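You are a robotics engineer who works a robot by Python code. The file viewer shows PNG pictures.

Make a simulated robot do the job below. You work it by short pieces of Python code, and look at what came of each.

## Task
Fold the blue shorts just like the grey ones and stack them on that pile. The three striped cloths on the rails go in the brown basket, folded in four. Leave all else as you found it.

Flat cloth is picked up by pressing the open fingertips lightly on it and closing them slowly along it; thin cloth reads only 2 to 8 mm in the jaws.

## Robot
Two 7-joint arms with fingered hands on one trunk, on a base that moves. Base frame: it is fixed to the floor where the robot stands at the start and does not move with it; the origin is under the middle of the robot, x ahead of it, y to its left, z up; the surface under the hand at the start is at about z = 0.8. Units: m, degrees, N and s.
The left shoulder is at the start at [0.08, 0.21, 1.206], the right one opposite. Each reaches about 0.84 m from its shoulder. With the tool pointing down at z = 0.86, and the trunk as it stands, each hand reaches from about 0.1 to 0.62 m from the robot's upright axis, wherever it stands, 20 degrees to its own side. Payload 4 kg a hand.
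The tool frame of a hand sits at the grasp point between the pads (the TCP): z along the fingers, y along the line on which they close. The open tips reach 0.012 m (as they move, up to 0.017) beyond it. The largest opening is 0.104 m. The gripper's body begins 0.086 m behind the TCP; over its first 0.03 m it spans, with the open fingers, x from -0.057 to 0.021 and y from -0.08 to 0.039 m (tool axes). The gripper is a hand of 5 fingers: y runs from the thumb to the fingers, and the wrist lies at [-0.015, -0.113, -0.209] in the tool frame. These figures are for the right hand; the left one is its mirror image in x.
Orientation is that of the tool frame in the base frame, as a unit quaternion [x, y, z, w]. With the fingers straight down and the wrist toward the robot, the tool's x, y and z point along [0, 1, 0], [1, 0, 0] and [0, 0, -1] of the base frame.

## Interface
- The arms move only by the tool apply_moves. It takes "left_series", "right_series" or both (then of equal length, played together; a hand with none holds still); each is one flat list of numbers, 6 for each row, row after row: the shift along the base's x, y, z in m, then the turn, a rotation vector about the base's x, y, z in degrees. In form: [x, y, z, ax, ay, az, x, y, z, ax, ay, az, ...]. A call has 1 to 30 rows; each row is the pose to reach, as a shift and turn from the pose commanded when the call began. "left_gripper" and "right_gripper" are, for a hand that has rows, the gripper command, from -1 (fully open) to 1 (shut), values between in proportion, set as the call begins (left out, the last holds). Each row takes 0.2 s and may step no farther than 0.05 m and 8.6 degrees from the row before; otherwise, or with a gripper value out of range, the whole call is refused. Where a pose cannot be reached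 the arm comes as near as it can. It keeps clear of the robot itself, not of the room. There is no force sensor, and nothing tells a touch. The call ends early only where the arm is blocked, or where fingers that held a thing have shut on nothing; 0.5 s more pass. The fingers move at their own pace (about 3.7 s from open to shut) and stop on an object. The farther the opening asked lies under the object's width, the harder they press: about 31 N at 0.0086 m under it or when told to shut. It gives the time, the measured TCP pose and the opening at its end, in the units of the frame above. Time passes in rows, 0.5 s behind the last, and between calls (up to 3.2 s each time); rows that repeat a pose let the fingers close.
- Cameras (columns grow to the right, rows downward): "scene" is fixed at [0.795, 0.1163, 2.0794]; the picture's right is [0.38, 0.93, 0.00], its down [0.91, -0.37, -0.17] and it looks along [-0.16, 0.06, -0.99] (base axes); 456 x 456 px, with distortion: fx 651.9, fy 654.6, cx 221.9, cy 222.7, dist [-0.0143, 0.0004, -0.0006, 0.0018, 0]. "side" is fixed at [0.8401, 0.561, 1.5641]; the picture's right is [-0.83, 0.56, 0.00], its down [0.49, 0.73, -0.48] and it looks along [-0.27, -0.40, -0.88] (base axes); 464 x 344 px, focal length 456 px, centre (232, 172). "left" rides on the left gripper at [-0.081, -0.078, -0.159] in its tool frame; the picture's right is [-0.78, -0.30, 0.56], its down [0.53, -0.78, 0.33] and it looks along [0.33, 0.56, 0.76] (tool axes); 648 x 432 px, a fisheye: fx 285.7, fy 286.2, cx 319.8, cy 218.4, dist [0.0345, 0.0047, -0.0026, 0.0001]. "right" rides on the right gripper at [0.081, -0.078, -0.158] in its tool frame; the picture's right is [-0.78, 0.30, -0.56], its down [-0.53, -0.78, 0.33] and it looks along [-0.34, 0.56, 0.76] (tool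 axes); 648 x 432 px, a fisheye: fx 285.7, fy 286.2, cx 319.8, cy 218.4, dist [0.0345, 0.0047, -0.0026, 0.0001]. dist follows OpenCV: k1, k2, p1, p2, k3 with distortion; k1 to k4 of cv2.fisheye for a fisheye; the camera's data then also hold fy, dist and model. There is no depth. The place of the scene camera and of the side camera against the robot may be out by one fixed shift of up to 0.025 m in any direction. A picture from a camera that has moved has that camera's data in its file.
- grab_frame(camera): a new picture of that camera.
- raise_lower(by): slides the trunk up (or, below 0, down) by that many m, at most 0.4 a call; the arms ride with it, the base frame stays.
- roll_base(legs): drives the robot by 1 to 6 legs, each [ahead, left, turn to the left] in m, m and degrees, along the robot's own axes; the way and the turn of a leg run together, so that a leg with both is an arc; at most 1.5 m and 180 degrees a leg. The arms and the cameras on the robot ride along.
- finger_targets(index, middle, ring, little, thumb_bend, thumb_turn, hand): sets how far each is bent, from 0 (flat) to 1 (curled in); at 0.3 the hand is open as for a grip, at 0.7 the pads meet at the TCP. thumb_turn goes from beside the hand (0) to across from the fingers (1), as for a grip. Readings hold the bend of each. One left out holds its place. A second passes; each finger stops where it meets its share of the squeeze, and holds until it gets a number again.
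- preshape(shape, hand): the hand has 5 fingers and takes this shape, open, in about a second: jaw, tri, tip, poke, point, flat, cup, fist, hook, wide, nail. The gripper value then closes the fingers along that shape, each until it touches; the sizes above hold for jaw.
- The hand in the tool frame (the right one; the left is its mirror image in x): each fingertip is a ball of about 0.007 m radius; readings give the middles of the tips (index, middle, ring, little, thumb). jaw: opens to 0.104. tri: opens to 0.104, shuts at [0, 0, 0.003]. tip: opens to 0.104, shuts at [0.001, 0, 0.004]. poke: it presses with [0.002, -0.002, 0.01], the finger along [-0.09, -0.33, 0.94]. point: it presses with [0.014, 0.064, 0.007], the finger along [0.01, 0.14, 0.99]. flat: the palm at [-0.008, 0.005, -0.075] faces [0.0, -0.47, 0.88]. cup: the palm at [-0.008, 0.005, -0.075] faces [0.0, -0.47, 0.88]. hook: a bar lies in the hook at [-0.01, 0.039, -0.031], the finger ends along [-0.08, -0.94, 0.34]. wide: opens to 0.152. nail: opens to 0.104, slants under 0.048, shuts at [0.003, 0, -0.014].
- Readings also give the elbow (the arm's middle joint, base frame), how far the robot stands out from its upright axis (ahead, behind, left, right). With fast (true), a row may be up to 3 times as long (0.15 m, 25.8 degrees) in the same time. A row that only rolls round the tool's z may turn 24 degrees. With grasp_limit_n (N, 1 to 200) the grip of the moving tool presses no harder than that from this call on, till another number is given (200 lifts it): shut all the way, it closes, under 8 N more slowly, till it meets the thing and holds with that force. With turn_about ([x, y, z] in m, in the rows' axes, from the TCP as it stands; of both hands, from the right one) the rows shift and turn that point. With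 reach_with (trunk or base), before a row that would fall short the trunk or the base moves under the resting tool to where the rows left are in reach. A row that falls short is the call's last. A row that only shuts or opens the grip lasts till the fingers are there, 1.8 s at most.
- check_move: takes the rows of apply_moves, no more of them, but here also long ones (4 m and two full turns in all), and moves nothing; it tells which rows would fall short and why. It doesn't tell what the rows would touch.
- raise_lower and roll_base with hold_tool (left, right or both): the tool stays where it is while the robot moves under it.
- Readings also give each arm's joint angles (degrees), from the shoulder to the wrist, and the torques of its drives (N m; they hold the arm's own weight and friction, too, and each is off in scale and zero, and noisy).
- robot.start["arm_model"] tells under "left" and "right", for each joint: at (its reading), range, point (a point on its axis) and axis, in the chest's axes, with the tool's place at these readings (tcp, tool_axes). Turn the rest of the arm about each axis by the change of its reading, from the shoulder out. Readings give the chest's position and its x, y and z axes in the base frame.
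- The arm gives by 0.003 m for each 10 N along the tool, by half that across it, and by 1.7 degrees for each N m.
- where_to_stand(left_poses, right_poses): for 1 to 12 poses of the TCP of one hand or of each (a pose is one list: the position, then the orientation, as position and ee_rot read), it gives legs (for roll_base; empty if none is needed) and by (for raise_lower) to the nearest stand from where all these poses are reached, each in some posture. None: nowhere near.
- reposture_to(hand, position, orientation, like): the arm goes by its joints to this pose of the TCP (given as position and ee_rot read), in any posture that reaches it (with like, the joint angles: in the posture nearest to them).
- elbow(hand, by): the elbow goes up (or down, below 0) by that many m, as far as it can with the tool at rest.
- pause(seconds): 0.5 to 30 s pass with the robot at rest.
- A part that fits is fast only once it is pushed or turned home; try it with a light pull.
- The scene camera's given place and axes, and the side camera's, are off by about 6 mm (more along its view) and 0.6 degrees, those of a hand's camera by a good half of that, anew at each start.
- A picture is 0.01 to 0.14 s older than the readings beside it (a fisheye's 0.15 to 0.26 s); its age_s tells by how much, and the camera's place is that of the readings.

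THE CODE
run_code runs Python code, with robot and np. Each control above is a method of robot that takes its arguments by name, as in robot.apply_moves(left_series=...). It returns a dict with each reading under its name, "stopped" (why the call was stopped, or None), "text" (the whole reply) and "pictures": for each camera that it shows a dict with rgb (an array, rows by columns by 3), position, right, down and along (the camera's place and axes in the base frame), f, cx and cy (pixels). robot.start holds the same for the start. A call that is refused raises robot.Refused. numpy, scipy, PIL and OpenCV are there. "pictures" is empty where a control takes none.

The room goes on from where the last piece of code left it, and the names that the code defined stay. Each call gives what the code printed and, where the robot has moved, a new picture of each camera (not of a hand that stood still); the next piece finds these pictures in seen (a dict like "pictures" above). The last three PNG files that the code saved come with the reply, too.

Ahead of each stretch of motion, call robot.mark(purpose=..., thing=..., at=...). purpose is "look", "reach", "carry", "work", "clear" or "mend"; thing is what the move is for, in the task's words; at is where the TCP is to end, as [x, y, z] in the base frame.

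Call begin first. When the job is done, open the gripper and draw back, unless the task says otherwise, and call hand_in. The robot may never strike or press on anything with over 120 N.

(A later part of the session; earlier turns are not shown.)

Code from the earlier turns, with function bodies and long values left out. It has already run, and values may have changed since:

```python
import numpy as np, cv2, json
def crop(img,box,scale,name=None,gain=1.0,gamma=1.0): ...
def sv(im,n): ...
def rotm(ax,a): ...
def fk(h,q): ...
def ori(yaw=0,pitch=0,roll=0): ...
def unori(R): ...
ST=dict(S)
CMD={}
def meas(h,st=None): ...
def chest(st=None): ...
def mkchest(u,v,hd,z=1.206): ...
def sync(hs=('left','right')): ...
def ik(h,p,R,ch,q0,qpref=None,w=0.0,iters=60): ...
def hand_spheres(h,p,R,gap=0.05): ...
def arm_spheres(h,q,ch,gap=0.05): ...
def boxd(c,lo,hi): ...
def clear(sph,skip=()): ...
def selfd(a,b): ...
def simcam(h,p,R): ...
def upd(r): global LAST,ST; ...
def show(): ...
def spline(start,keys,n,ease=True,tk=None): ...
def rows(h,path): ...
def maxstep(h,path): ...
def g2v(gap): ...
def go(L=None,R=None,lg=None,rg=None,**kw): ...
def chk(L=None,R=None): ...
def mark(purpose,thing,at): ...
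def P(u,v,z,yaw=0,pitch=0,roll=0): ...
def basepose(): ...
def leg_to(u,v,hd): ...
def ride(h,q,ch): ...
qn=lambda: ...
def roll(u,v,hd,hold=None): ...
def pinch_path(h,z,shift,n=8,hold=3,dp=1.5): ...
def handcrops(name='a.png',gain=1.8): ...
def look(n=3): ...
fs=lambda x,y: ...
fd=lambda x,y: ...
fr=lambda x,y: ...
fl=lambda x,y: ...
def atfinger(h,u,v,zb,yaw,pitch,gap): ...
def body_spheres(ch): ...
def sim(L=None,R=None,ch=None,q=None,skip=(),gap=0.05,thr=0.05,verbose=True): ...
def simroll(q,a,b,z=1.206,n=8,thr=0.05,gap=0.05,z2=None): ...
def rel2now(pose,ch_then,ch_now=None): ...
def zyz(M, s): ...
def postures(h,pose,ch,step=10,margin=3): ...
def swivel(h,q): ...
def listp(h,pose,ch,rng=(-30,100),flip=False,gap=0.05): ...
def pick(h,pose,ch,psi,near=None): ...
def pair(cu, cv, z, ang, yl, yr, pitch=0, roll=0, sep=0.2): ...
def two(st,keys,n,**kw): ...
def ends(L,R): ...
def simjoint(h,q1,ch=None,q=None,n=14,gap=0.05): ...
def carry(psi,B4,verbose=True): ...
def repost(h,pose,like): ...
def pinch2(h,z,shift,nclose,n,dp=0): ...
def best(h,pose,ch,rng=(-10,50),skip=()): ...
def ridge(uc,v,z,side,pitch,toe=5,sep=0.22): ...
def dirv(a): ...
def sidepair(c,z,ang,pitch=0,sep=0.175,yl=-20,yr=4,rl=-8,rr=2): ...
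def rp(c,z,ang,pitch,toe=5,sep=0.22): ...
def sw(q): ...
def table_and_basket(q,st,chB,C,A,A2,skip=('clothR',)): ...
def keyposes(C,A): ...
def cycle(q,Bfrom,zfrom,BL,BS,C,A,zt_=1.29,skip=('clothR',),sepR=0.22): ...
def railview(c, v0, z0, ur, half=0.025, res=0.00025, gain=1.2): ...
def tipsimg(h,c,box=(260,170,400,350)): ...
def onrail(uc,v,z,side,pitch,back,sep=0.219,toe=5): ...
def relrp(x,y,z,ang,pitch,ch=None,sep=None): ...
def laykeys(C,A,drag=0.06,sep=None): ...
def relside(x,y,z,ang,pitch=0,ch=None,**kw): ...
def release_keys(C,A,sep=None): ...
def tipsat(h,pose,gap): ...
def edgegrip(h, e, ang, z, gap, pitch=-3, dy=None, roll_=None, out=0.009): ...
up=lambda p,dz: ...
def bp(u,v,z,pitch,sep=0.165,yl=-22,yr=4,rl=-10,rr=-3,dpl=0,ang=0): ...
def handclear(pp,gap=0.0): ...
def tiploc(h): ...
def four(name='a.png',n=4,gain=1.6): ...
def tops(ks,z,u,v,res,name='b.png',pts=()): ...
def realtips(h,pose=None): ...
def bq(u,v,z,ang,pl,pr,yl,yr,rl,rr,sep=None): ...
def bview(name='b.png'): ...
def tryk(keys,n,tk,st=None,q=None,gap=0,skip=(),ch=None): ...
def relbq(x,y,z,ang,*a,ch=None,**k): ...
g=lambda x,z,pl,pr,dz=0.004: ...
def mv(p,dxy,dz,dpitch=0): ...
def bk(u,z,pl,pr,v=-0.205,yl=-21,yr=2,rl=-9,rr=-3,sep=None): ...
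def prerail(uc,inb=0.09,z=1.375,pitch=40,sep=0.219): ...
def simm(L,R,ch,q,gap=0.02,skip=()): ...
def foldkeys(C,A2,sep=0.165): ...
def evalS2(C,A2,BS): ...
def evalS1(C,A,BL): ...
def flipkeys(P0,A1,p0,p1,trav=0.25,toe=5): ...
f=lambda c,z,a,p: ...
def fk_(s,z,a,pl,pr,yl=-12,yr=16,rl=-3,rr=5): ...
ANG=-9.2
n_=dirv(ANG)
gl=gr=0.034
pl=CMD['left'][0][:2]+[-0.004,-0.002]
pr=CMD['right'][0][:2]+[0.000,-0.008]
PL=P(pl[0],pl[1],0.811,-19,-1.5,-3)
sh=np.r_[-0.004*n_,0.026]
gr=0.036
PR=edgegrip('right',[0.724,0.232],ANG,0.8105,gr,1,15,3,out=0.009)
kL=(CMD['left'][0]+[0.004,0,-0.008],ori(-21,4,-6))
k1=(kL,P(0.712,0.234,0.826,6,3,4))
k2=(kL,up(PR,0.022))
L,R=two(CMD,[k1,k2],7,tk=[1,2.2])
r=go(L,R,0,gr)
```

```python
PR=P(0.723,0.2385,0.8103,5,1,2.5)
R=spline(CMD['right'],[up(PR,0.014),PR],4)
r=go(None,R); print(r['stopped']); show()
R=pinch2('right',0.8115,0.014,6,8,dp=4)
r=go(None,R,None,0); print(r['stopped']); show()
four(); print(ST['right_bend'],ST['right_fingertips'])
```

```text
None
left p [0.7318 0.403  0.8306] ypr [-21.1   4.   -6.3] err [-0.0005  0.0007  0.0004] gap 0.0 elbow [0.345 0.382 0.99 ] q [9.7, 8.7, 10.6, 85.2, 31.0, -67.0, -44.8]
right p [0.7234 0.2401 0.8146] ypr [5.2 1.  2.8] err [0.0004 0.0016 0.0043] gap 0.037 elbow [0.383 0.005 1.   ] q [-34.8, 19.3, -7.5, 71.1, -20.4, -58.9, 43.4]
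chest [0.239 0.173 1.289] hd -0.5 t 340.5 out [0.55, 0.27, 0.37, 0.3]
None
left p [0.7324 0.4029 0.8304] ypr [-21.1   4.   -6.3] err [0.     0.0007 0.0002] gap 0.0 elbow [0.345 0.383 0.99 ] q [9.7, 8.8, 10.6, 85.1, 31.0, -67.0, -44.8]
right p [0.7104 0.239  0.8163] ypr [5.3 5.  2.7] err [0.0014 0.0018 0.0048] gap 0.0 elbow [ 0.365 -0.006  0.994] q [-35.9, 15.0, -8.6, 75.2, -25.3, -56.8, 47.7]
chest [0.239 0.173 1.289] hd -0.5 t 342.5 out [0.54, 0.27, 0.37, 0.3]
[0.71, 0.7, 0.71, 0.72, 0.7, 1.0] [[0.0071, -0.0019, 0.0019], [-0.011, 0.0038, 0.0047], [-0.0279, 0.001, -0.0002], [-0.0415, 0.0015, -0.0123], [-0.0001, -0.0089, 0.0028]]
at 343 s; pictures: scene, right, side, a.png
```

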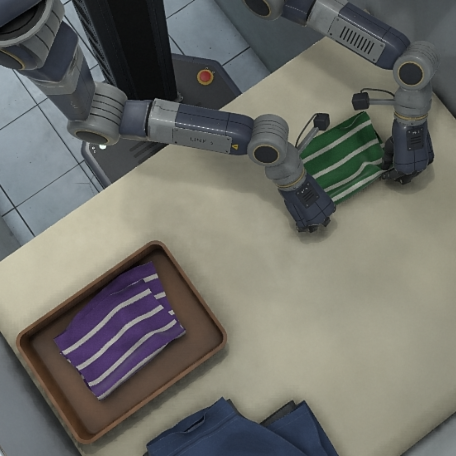

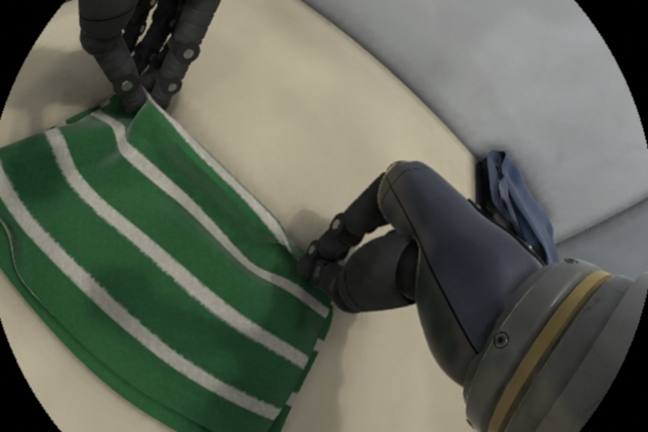

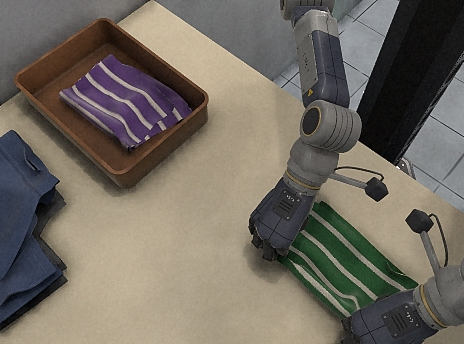

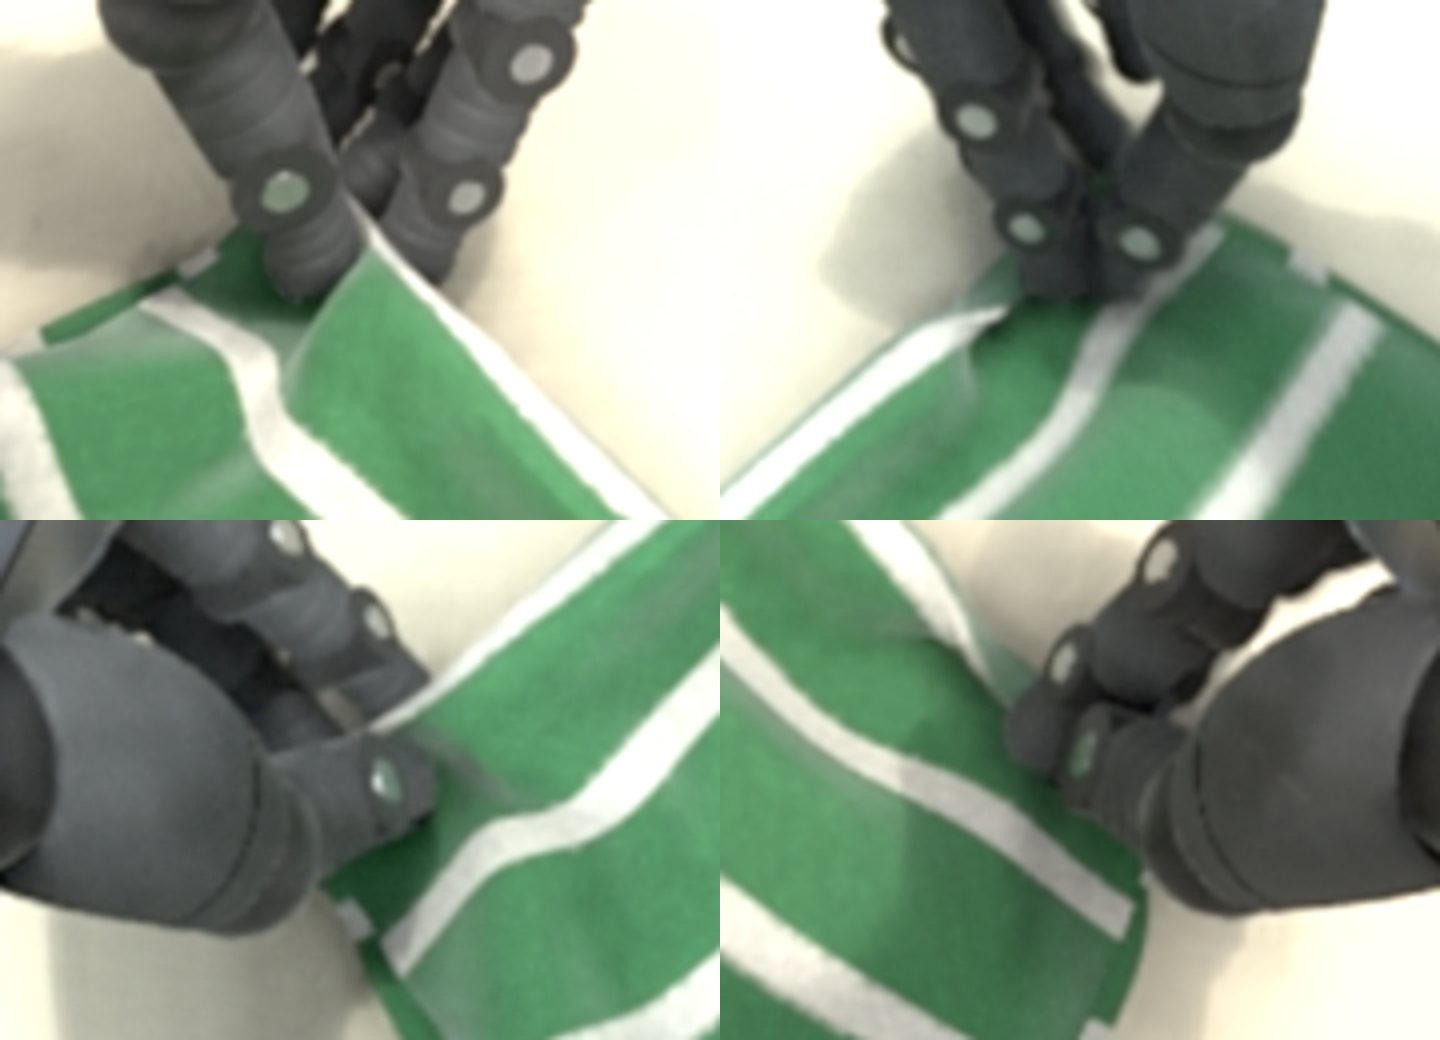

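```python
R=spline(CMD['right'],[(CMD['right'][0]+[0,0,0.03],CMD['right'][1])],3); L=spline(CMD['left'],[(CMD['left'][0]+[0,0,0.012],CMD['left'][1])],3)
r=go(L,R); print(r['stopped'])
l,r_=four(); print(ST['right_bend'],ST['right_fingertips'])
cams=look(4); sv(np.array(crop(cams['side']['rgb'],(240,180,440,344),5,None,1.5,0.75)),'b.png')
```

```text
None
[0.71, 0.7, 0.72, 0.72, 0.73, 1.0] [[0.0063, -0.0021, 0.0031], [-0.0066, 0.0053, 0.0054], [-0.028, -0.0004, -0.0002], [-0.0415, 0.0015, -0.0123], [-0.002, -0.0006, 0.0011]]
at 348 s; pictures: scene, right, left, side, a.png, b.png
```

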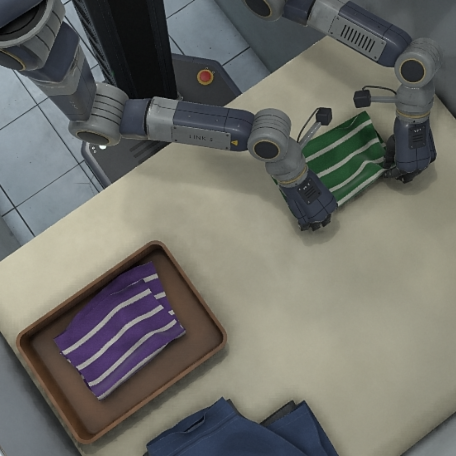

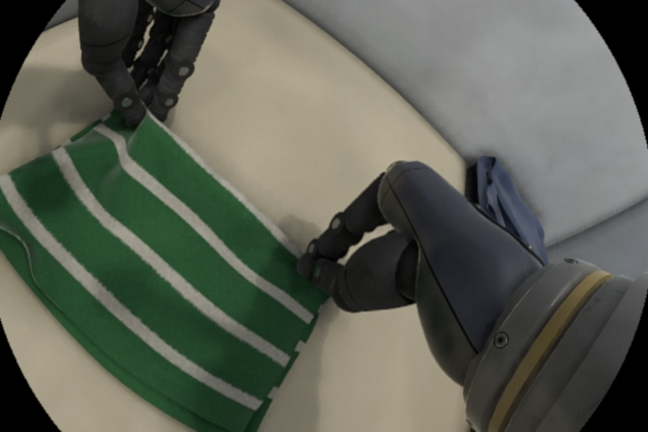

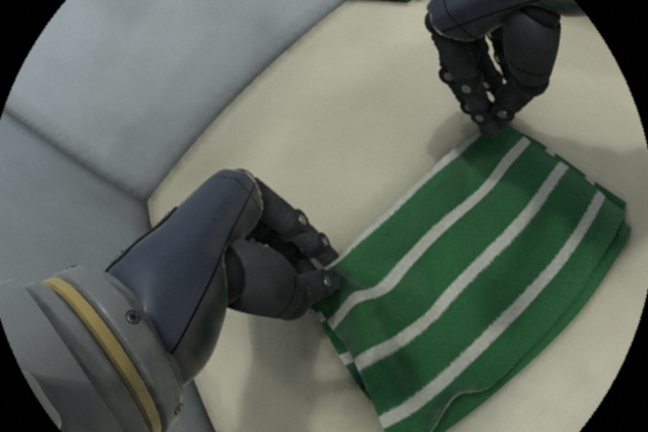

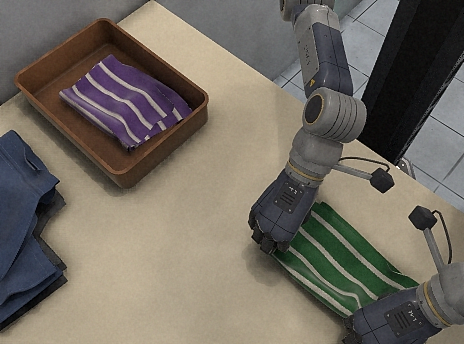

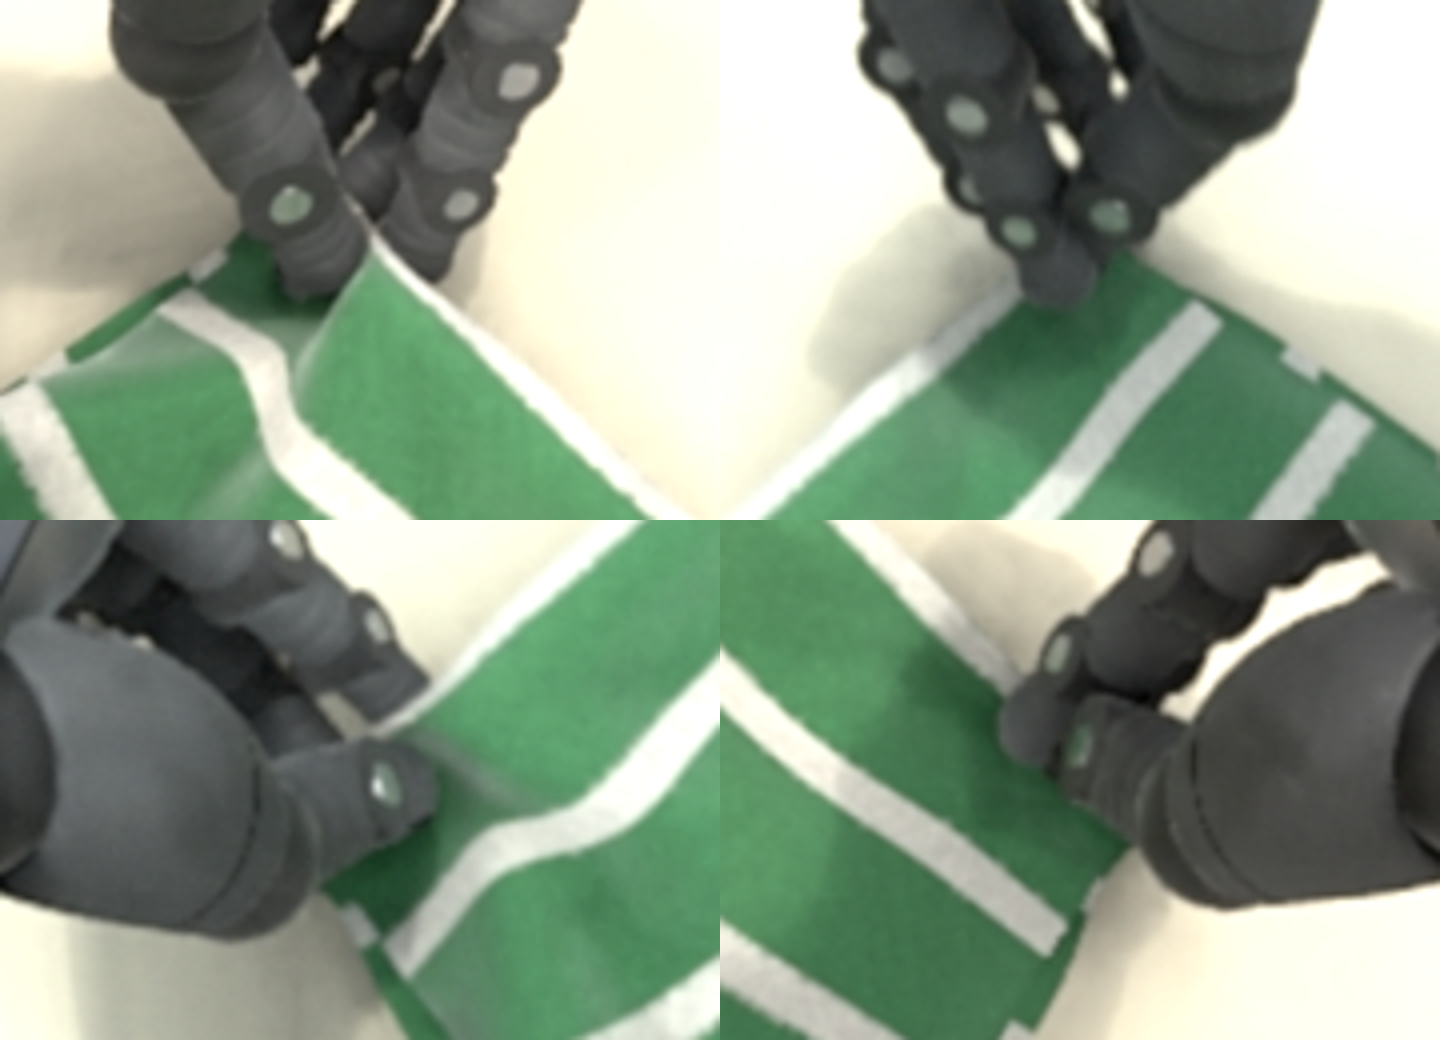

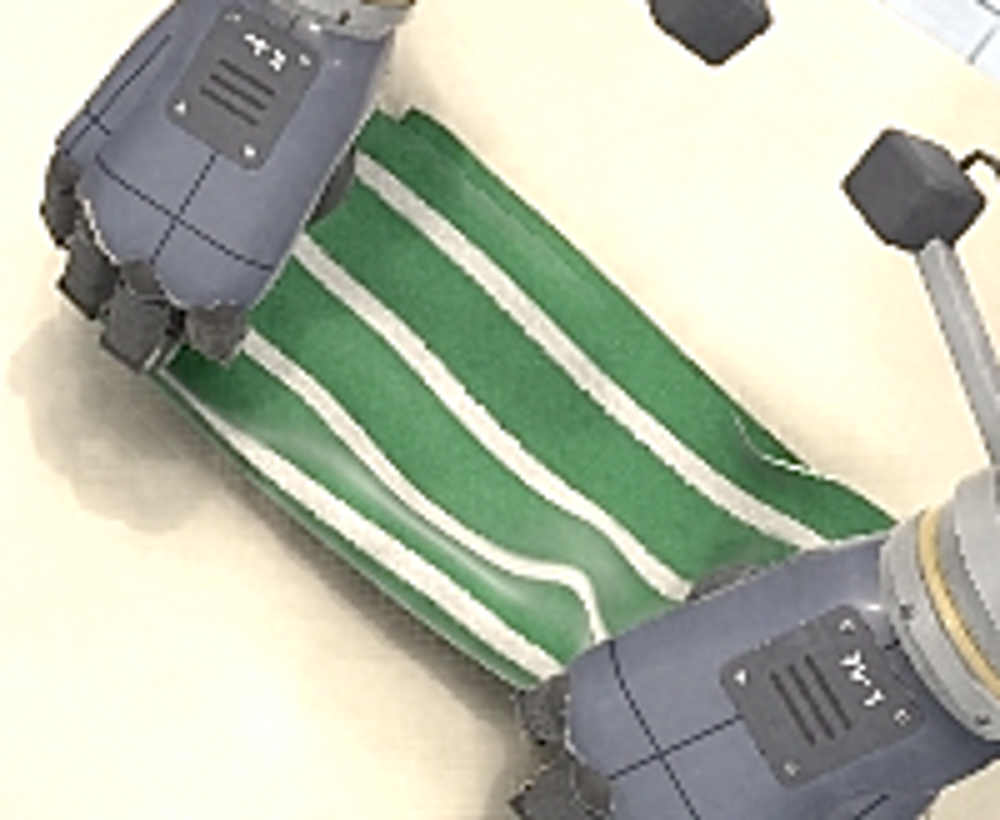

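```python
kL=P(0.73,0.394,0.882,-19,2,-2)
PR=edgegrip('right',[0.733,0.238],-3,0.8095,gr,-2.5,9,2,out=0.010); print(PR[0])
print(handclear((kL,PR),gr))
L,R,q=tryk([(kL,up(PR,0.026))],7,[1],gap=gr,skip=('table',))
r=go(L,R,0,gr); print(r['stopped']); show()
cams=look(4); l,r_,sd=cams['left'],cams['right'],cams['side']
tops(('left','right','side'),0.812,(0.78,0.62),(0.42,0.16),0.00052,pts=list(realtips('right')))
four()
```

```text
[0.71968125 0.24268394 0.8095    ]
((0.023, 'cam', 'cam'), {'lclothL': (0.012, 'wrist')})
(np.float64(0.0092), np.float64(1.1)) (np.float64(0.003), np.float64(1.7))
ikerr {'left': 0, 'right': 0} j6 {'left': 73, 'right': 65} self (0.002, 'cam', 'cam', 4) body (0.146, 'elbow', 'col', 'left', 2)
  near {('left', 'clothL'): (0.011, 'wrist', 3)}
   left [  7.   9.   8.  96.  22. -73. -33.] elbow [0.348 0.382 0.99 ]
   right [-35.  22.  -7.  73. -17. -66.  39.] elbow [0.395 0.013 1.004]
None
left p [0.7305 0.3953 0.8816] ypr [-19.3   2.1  -2.4] err [ 0.0005  0.0013 -0.0004] gap 0.0 elbow [0.347 0.382 0.99 ] q [7.1, 9.1, 8.3, 95.9, 22.4, -73.3, -34.2]
right p [0.7199 0.243  0.836 ] ypr [ 5.9 -2.4  2. ] err [0.0003 0.0003 0.0005] gap 0.034 elbow [0.394 0.012 1.003] q [-34.9, 21.9, -7.3, 73.4, -17.1, -66.2, 39.7]
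chest [0.24  0.173 1.289] hd -0.5 t 349.4 out [0.55, 0.27, 0.34, 0.3]
at 350 s; pictures: scene, right, left, side, b.png, a.png
```

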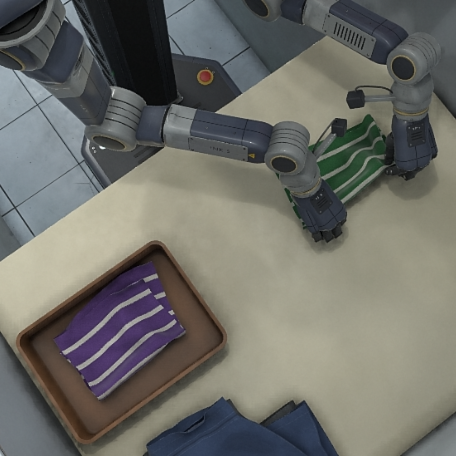

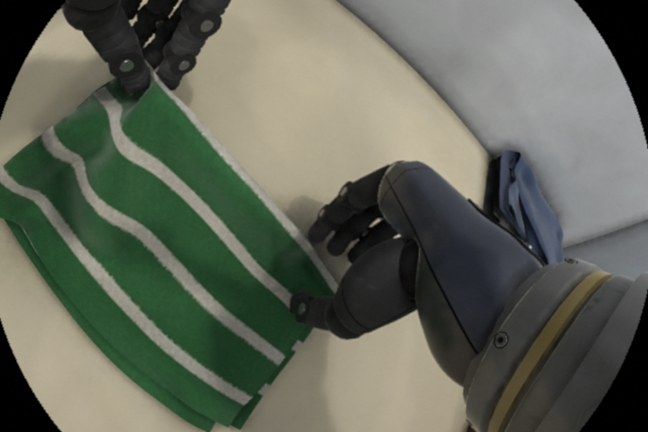

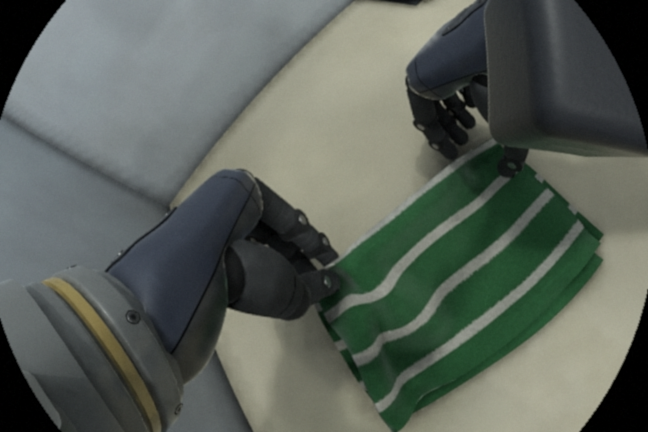

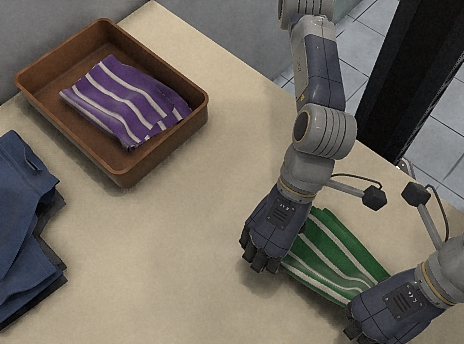

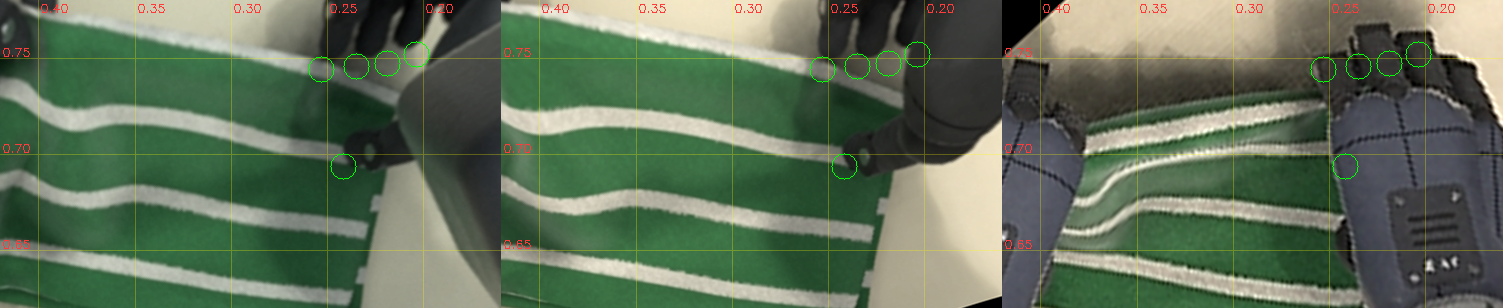

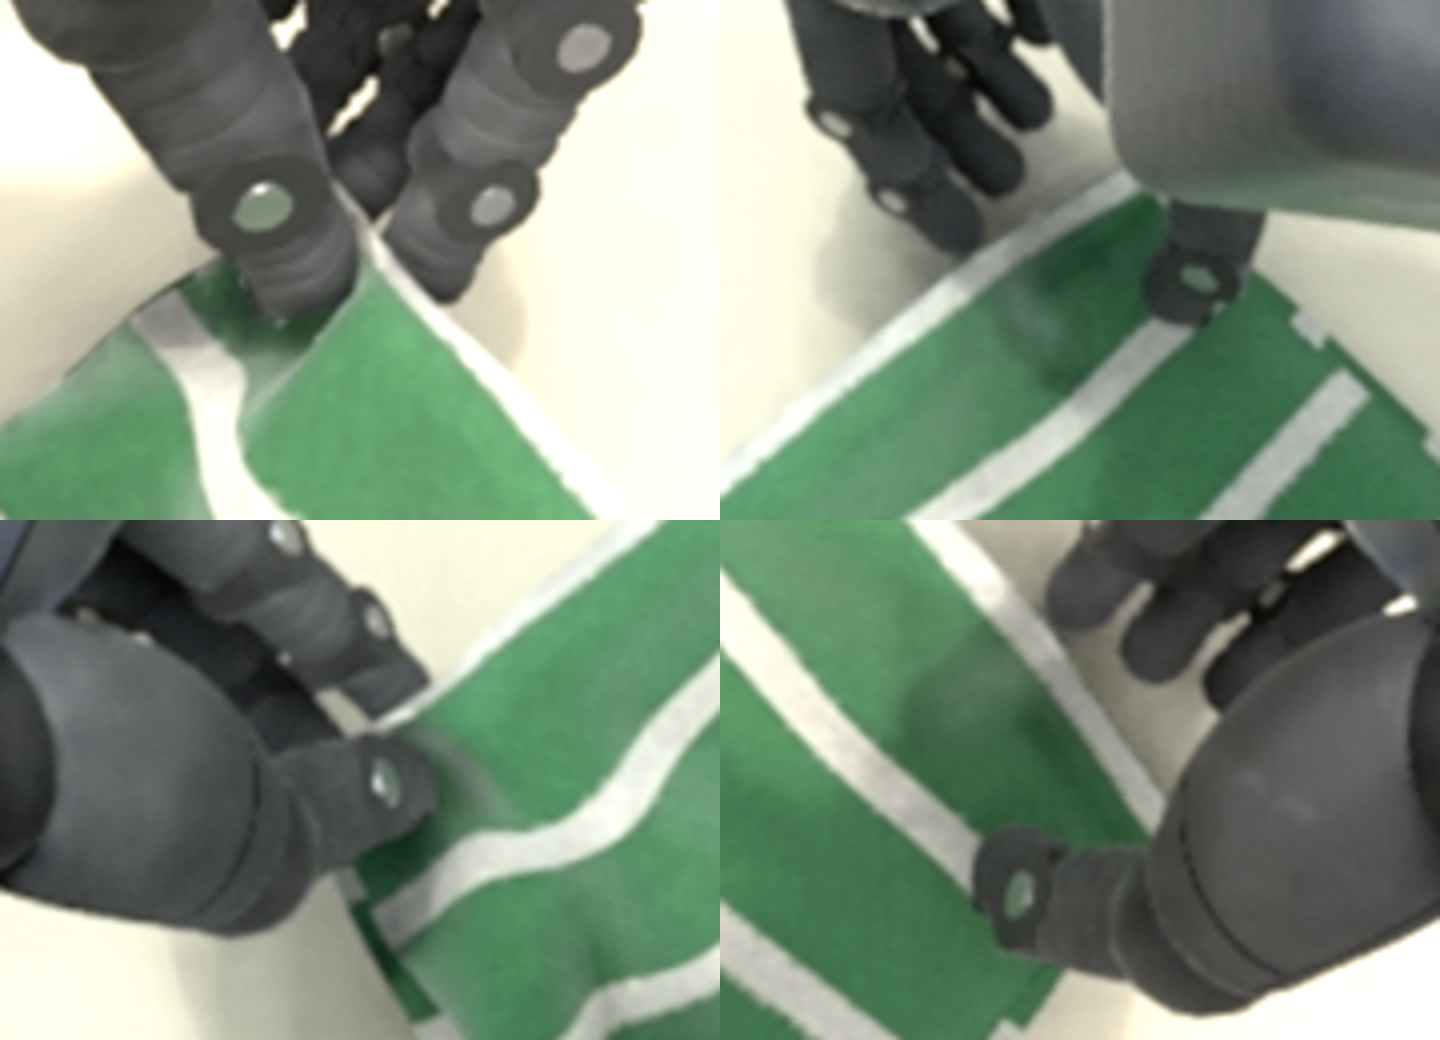

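```python
PR=P(0.7235,0.245,0.8098,6,-2.5,2)
R=spline(CMD['right'],[P(0.728,0.245,0.831,6,-2.5,2),P(0.728,0.245,0.818,6,-2.5,2),PR],5,tk=[1,2,3])
r=go(None,R); print(r['stopped']); show()
R=pinch2('right',0.8115,0.016,6,8,dp=4)
r=go(None,R,None,0); print(r['stopped']); show()
four(); print(ST['right_bend'],ST['right_fingertips'])
```

```text
None
left p [0.7298 0.3952 0.8817] ypr [-19.3   2.1  -2.4] err [-0.0002  0.0012 -0.0003] gap 0.0 elbow [0.347 0.382 0.99 ] q [7.1, 9.1, 8.4, 95.9, 22.4, -73.3, -34.2]
right p [0.7252 0.2463 0.8134] ypr [ 5.8 -2.3  2. ] err [0.0017 0.0013 0.0036] gap 0.034 elbow [0.397 0.014 1.005] q [-34.9, 22.6, -7.4, 68.1, -17.7, -61.7, 41.3]
chest [0.239 0.173 1.289] hd -0.5 t 351.2 out [0.55, 0.27, 0.34, 0.3]
None
left p [0.73   0.3951 0.8815] ypr [-19.3   2.1  -2.4] err [ 0.      0.0011 -0.0005] gap 0.0 elbow [0.347 0.382 0.99 ] q [7.1, 9.1, 8.3, 95.9, 22.4, -73.3, -34.2]
right p [0.7094 0.2453 0.8158] ypr [6.2 1.9 2.3] err [0.0018 0.0019 0.0043] gap 0.0 elbow [0.375 0.001 0.997] q [-36.0, 17.4, -8.6, 73.5, -22.1, -59.5, 45.0]
chest [0.239 0.173 1.289] hd -0.5 t 353.2 out [0.54, 0.27, 0.34, 0.3]
[0.68, 0.71, 0.72, 0.72, 0.68, 1.0] [[0.0064, 0.0051, 0.0046], [-0.01, 0.0037, 0.0041], [-0.0278, -0.0007, 0.0002], [-0.0432, 0.0022, -0.0117], [0.0004, -0.0118, 0.0034]]
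at 353 s; pictures: scene, right, side, a.png
```

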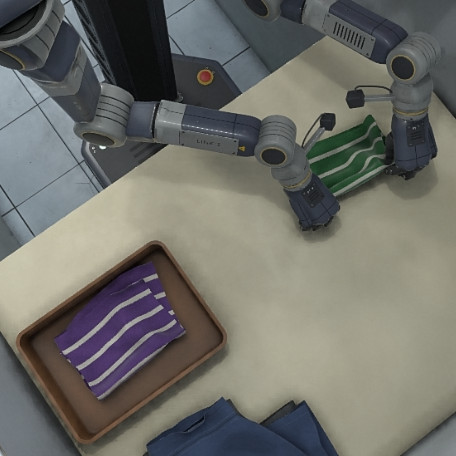

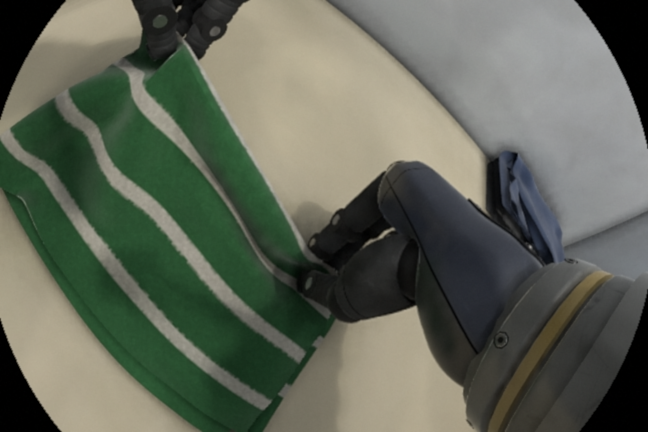

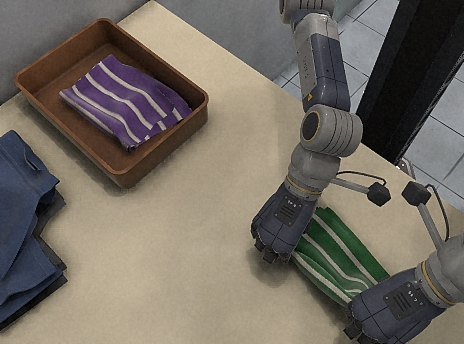

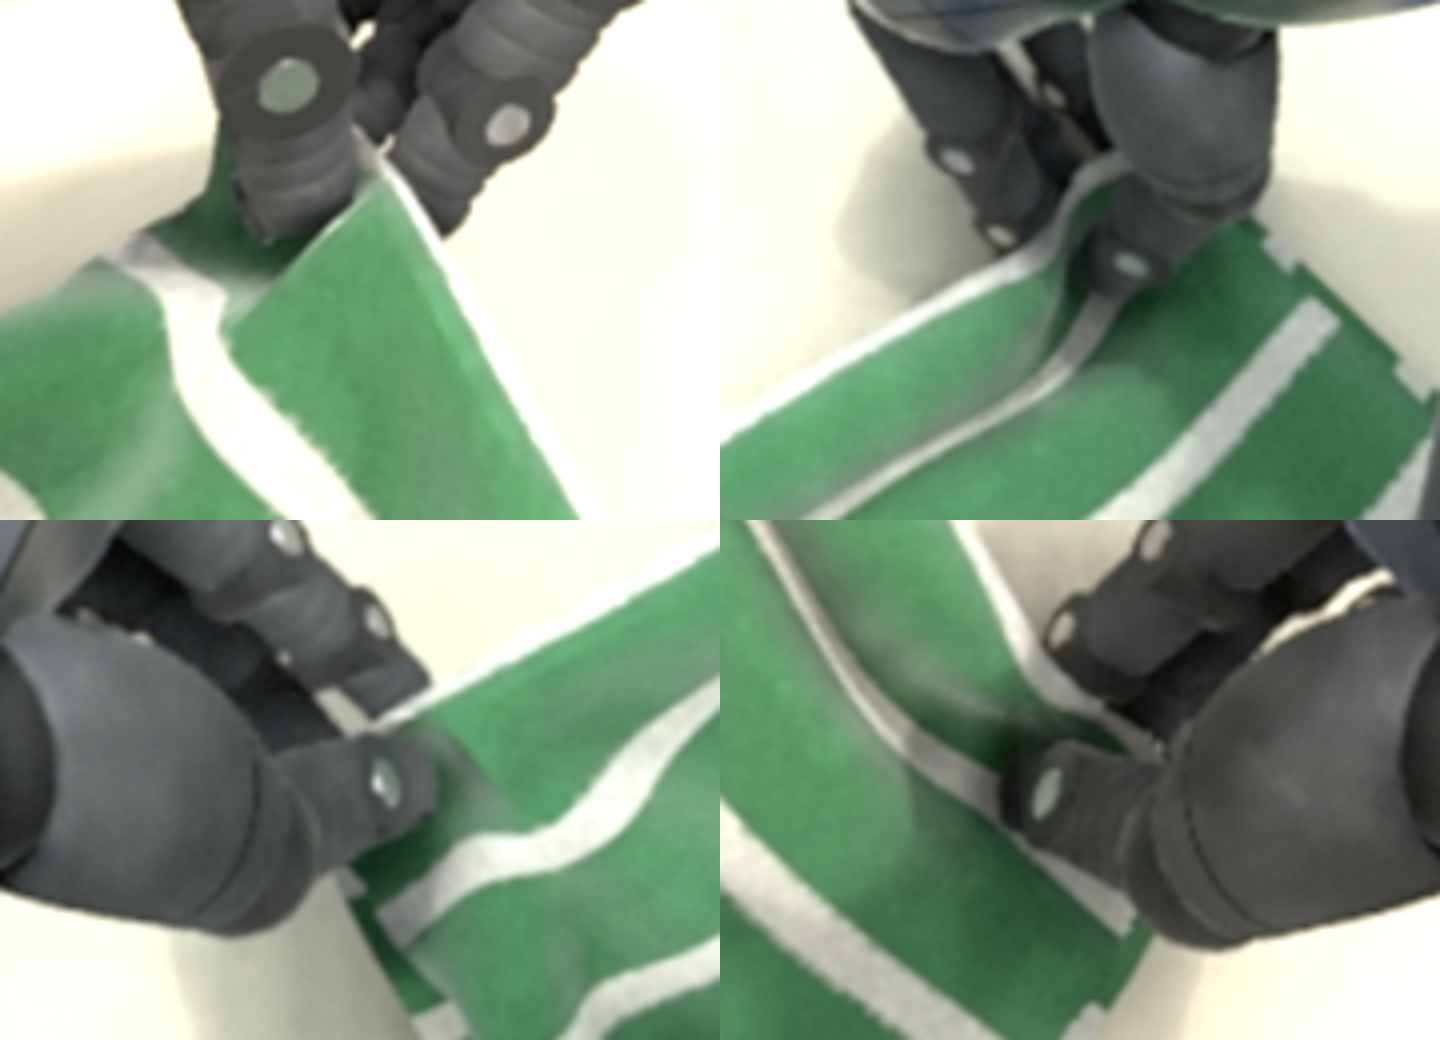

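```python
SP=0.163
def bg(u,z,pl,pr,v=-0.203,yl=-18,yr=2,rl=-9,rr=-3,du=0.006,dz=0.0):
    return P(u+du,v+SP/2,z+dz,yl,pl,rl),P(u-du,v-SP/2,z-dz,yr,pr,rr)
KC=[(P(0.725,0.375,0.905,-18,4,-3),P(0.708,0.215,0.88,7,12,3)),bg(0.70,0.99,10,24,v=0.2,yr=8,rr=2,rl=-6,dz=0.008),bg(0.675,1.04,10,26,v=-0.02,yr=5,rr=-1,dz=0.008),bg(0.64,1.015,10,28,v=-0.198,dz=0.008)]
KL=[bg(0.62,0.968,9,26,dz=0.008),bg(0.647,0.932,9,23,dz=0.006),bg(0.69,0.90,9,21,dz=0.004),bg(0.726,0.868,10,20,dz=0.002),bg(0.742,0.838,11,19)]
KR=[bg(0.745,0.84,14,21),bg(0.752,0.849,20,26),bg(0.76,0.885,20,27),bg(0.745,0.96,16,26,v=-0.19)]
for k in KL[2:]: print(handclear(k))
for k in KR: print(handclear(k,0.022))
L,R,q=tryk(KC,22,[0.7,2.3,4.2,5.8],skip=('table',))
L2,R2,q=tryk(KL,13,[1,2,3,4,5],ends(L,R),q); chk(L[::2]+[L[-1]]+L2,R[::2]+[R[-1]]+R2)
```

```text
((0.025, 'cam', 'cam'), {})
((0.019, 'cam', 'cam'), {'lbL': (0.022, 'tip'), 'rbR': (0.022, 'tip')})
((0.015, 'cam', 'cam'), {'lbF': (0.01, 'fing'), 'lbL': (0.02, 'palm'), 'rbR': (0.02, 'tip')})
((0.016, 'cam', 'cam'), {'lbF': (0.004, 'fing'), 'lbL': (0.019, 'palm'), 'rbR': (0.021, 'tip')})
((0.019, 'cam', 'cam'), {'lbF': (0.009, 'fing'), 'lbL': (0.021, 'palm'), 'rbR': (0.021, 'tip')})
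((0.02, 'cam', 'cam'), {'lbF': (0.012, 'tip')})
((0.022, 'cam', 'cam'), {})
(np.float64(0.0534), np.float64(1.6)) (np.float64(0.0532), np.float64(2.9))
ikerr {'left': 0, 'right': 0} j6 {'left': 86, 'right': 87} self (0.018, 'cam', 'cam', 2) body (0.08, 'elbow', 'col', 'right', 13)
  near {('left', 'clothL'): (0.012, 'wrist', 0), ('right', 'wallR'): (0.044, 'wrist', 21)}
   left [-50.  45. -22.  72. -16. -79.  54.] elbow [0.45  0.231 1.065]
   right [ 15.  12.  55. 109.  50. -87. -63.] elbow [ 0.368 -0.036  0.993]
ikerr {'left': 0, 'right': 0} j6 {'left': 78, 'right': 86} self (0.015, 'cam', 'cam', 11) body (0.136, 'elbow', 'col', 'right', 3)
  near {('left', 'clothL'): (0.049, 'shoulder', 0), ('right', 'wallR'): (0.039, 'wrist', 2), ('left', 'bL'): (0.02, 'palm', 12), ('right', 'bR'): (0.02, 'tip', 9), ('left', 'bF'): (0.01, 'fing', 12), ('right', 'bN'): (0.04, 'flange', 12), ('right', 'bF'): (0.039, 'fing', 12)}
   left [-48.  50. -23.  24. -22. -36.  68.] elbow [0.47  0.222 1.084]
   right [ 10.  19.  49.  73.  38. -60. -77.] elbow [ 0.402 -0.039  1.001]
check: every row is in reach
at 353 s; pictures: scene, side
```

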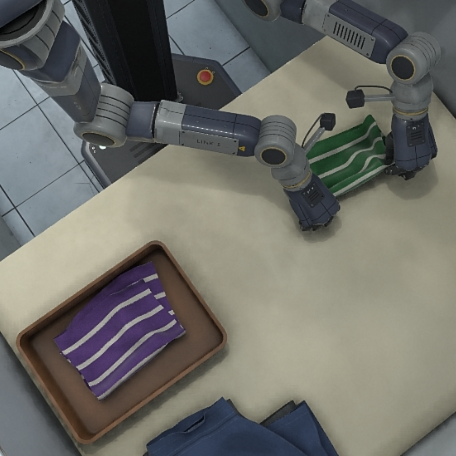

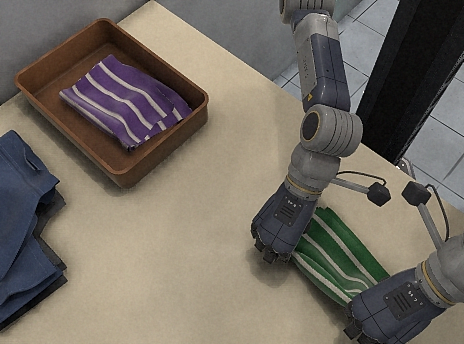

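```python
L,R=two(CMD,KC,25,tk=[0.7,2.3,4.2,5.8]); print(maxstep('left',L))
mark('carry','green striped cloth',KL[-1][0][0])
r=go(L,R); print(r['stopped']); show()
cams=bview()
```

```text
(np.float64(0.0477), np.float64(1.4))
None
left p [ 0.6462 -0.1179  1.0232] ypr [-18.1  10.   -8.7] err [ 0.0002 -0.0014  0.0002] gap 0.0 elbow [0.446 0.229 1.064] q [-51.7, 44.8, -19.8, 72.3, -17.3, -78.7, 53.0]
right p [ 0.6343 -0.2809  1.0069] ypr [ 2.  27.8 -2.8] err [ 0.0003 -0.0014 -0.0001] gap 0.0 elbow [ 0.369 -0.036  0.994] q [14.5, 12.0, 55.7, 109.1, 49.8, -87.7, -63.3]
chest [0.239 0.17  1.289] hd -0.5 t 358.7 out [0.46, 0.27, 0.3, 0.51]
at 360 s; pictures: scene, right, left, side, b.png
```

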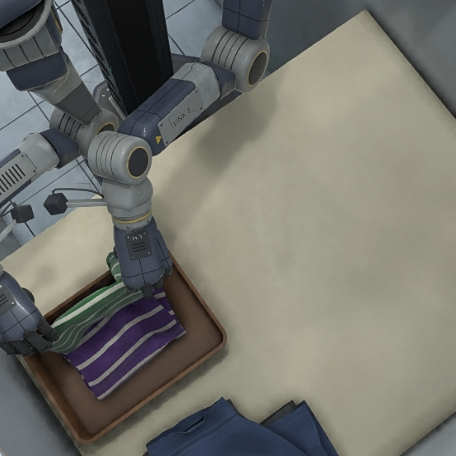

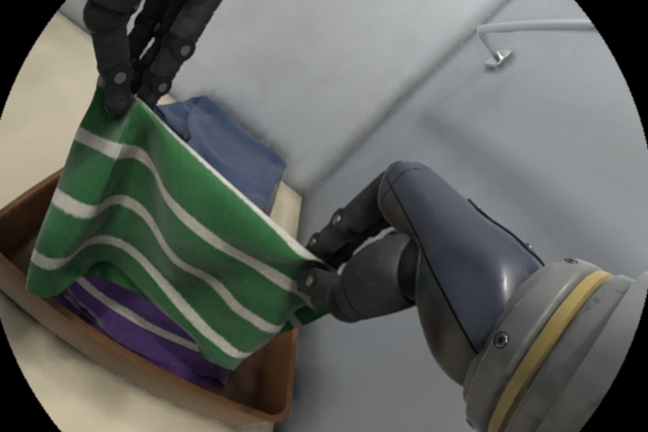

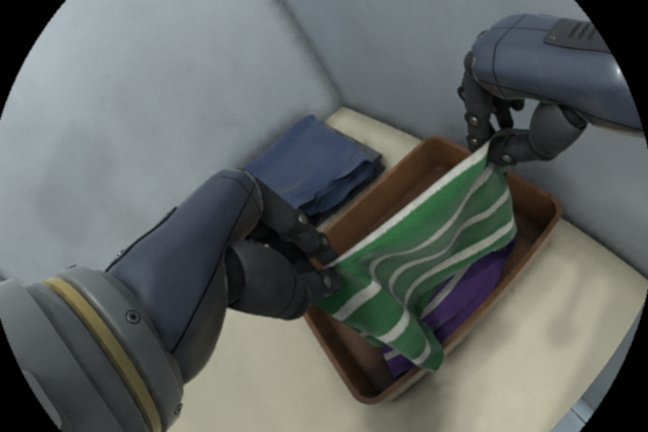

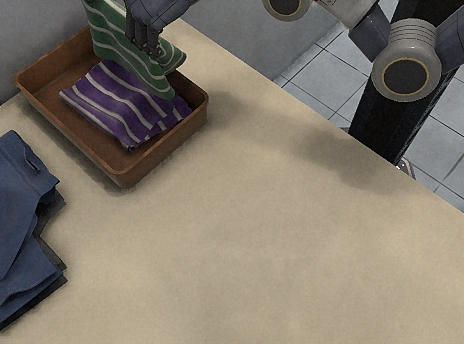

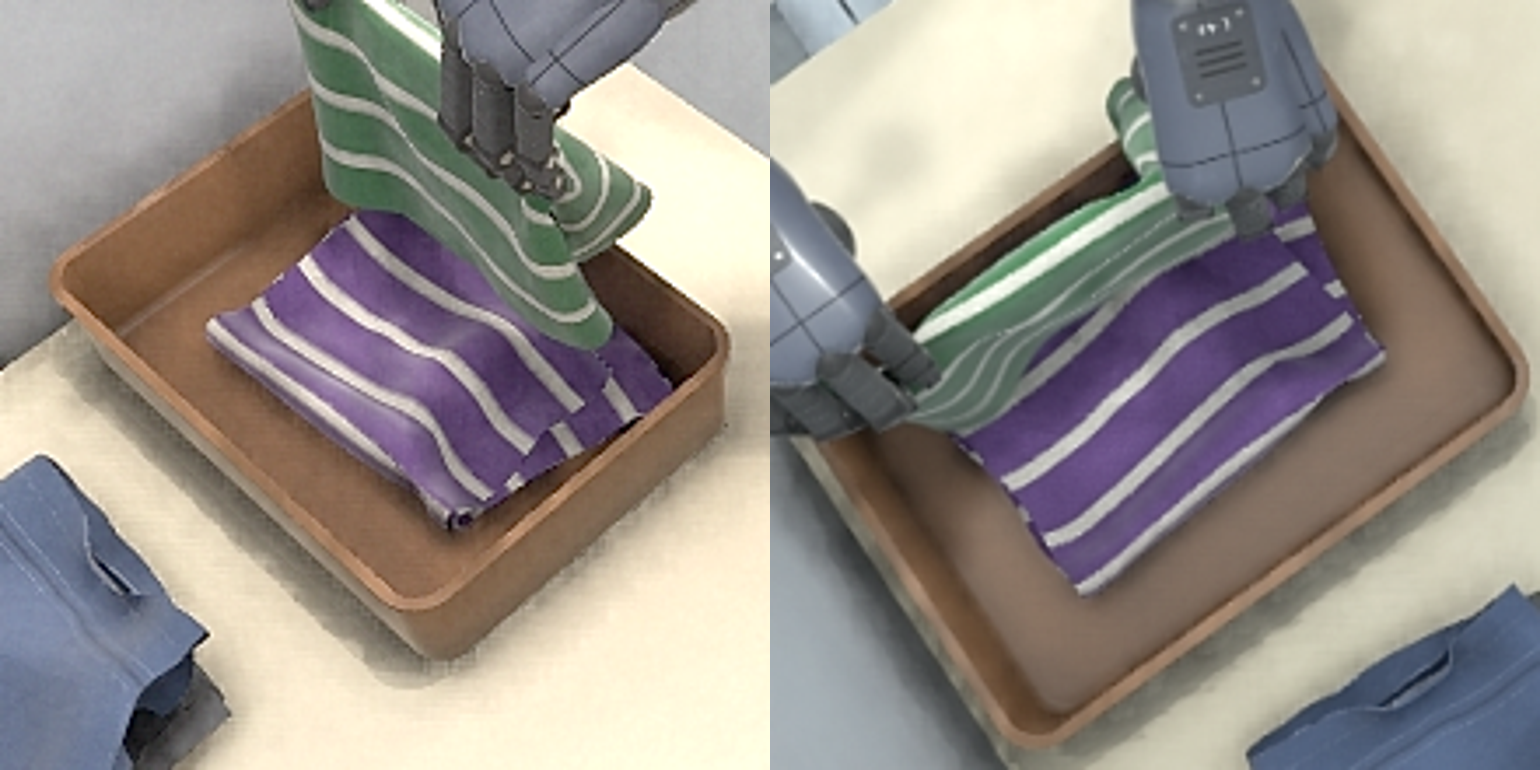

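```python
KL=[bg(0.615,0.965,8,28,dz=0.0,rl=-3,yl=-20),bg(0.645,0.93,8,26,dz=0.0,rl=-4,yl=-20),bg(0.69,0.90,9,24,rl=-6,yl=-19),bg(0.726,0.868,10,22,rl=-7),bg(0.742,0.838,11,20,rl=-8)]
L,R,q=tryk(KL,14,[1.2,2.2,3.2,4.2,5.2])
r=go(L,R); print(r['stopped']); show()
cams=bview()
```

```text
(np.float64(0.0323), np.float64(2.0)) (np.float64(0.0323), np.float64(1.2))
ikerr {'left': 0, 'right': 0} j6 {'left': 78, 'right': 86} self (0.013, 'cam', 'cam', 13) body (0.125, 'elbow', 'col', 'right', 4)
  near {('right', 'wallR'): (0.039, 'wrist', 3), ('left', 'bL'): (0.021, 'palm', 13), ('right', 'bR'): (0.02, 'tip', 10), ('left', 'bF'): (0.01, 'fing', 13), ('right', 'bN'): (0.038, 'flange', 13), ('right', 'bF'): (0.04, 'fing', 13)}
   left [-48.  50. -21.  25. -24. -37.  67.] elbow [0.468 0.218 1.084]
   right [  9.  18.  50.  74.  40. -60. -77.] elbow [ 0.399 -0.04   1.   ]
None
left p [ 0.7476 -0.1201  0.8373] ypr [-18.  11.  -8.] err [-0.0004  0.0014 -0.0007] gap 0.0 elbow [0.467 0.223 1.081] q [-48.5, 49.6, -20.8, 26.0, -24.2, -37.5, 66.9]
right p [ 0.7367 -0.2833  0.838 ] ypr [ 2.3 20.1 -3.4] err [0.0007 0.0012 0.    ] gap 0.0 elbow [ 0.395 -0.038  1.   ] q [10.1, 17.6, 48.6, 73.9, 40.9, -59.4, -77.5]
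chest [0.24  0.17  1.289] hd -0.5 t 363.3 out [0.56, 0.27, 0.3, 0.51]
at 363 s; pictures: scene, right, left, side, b.png
```

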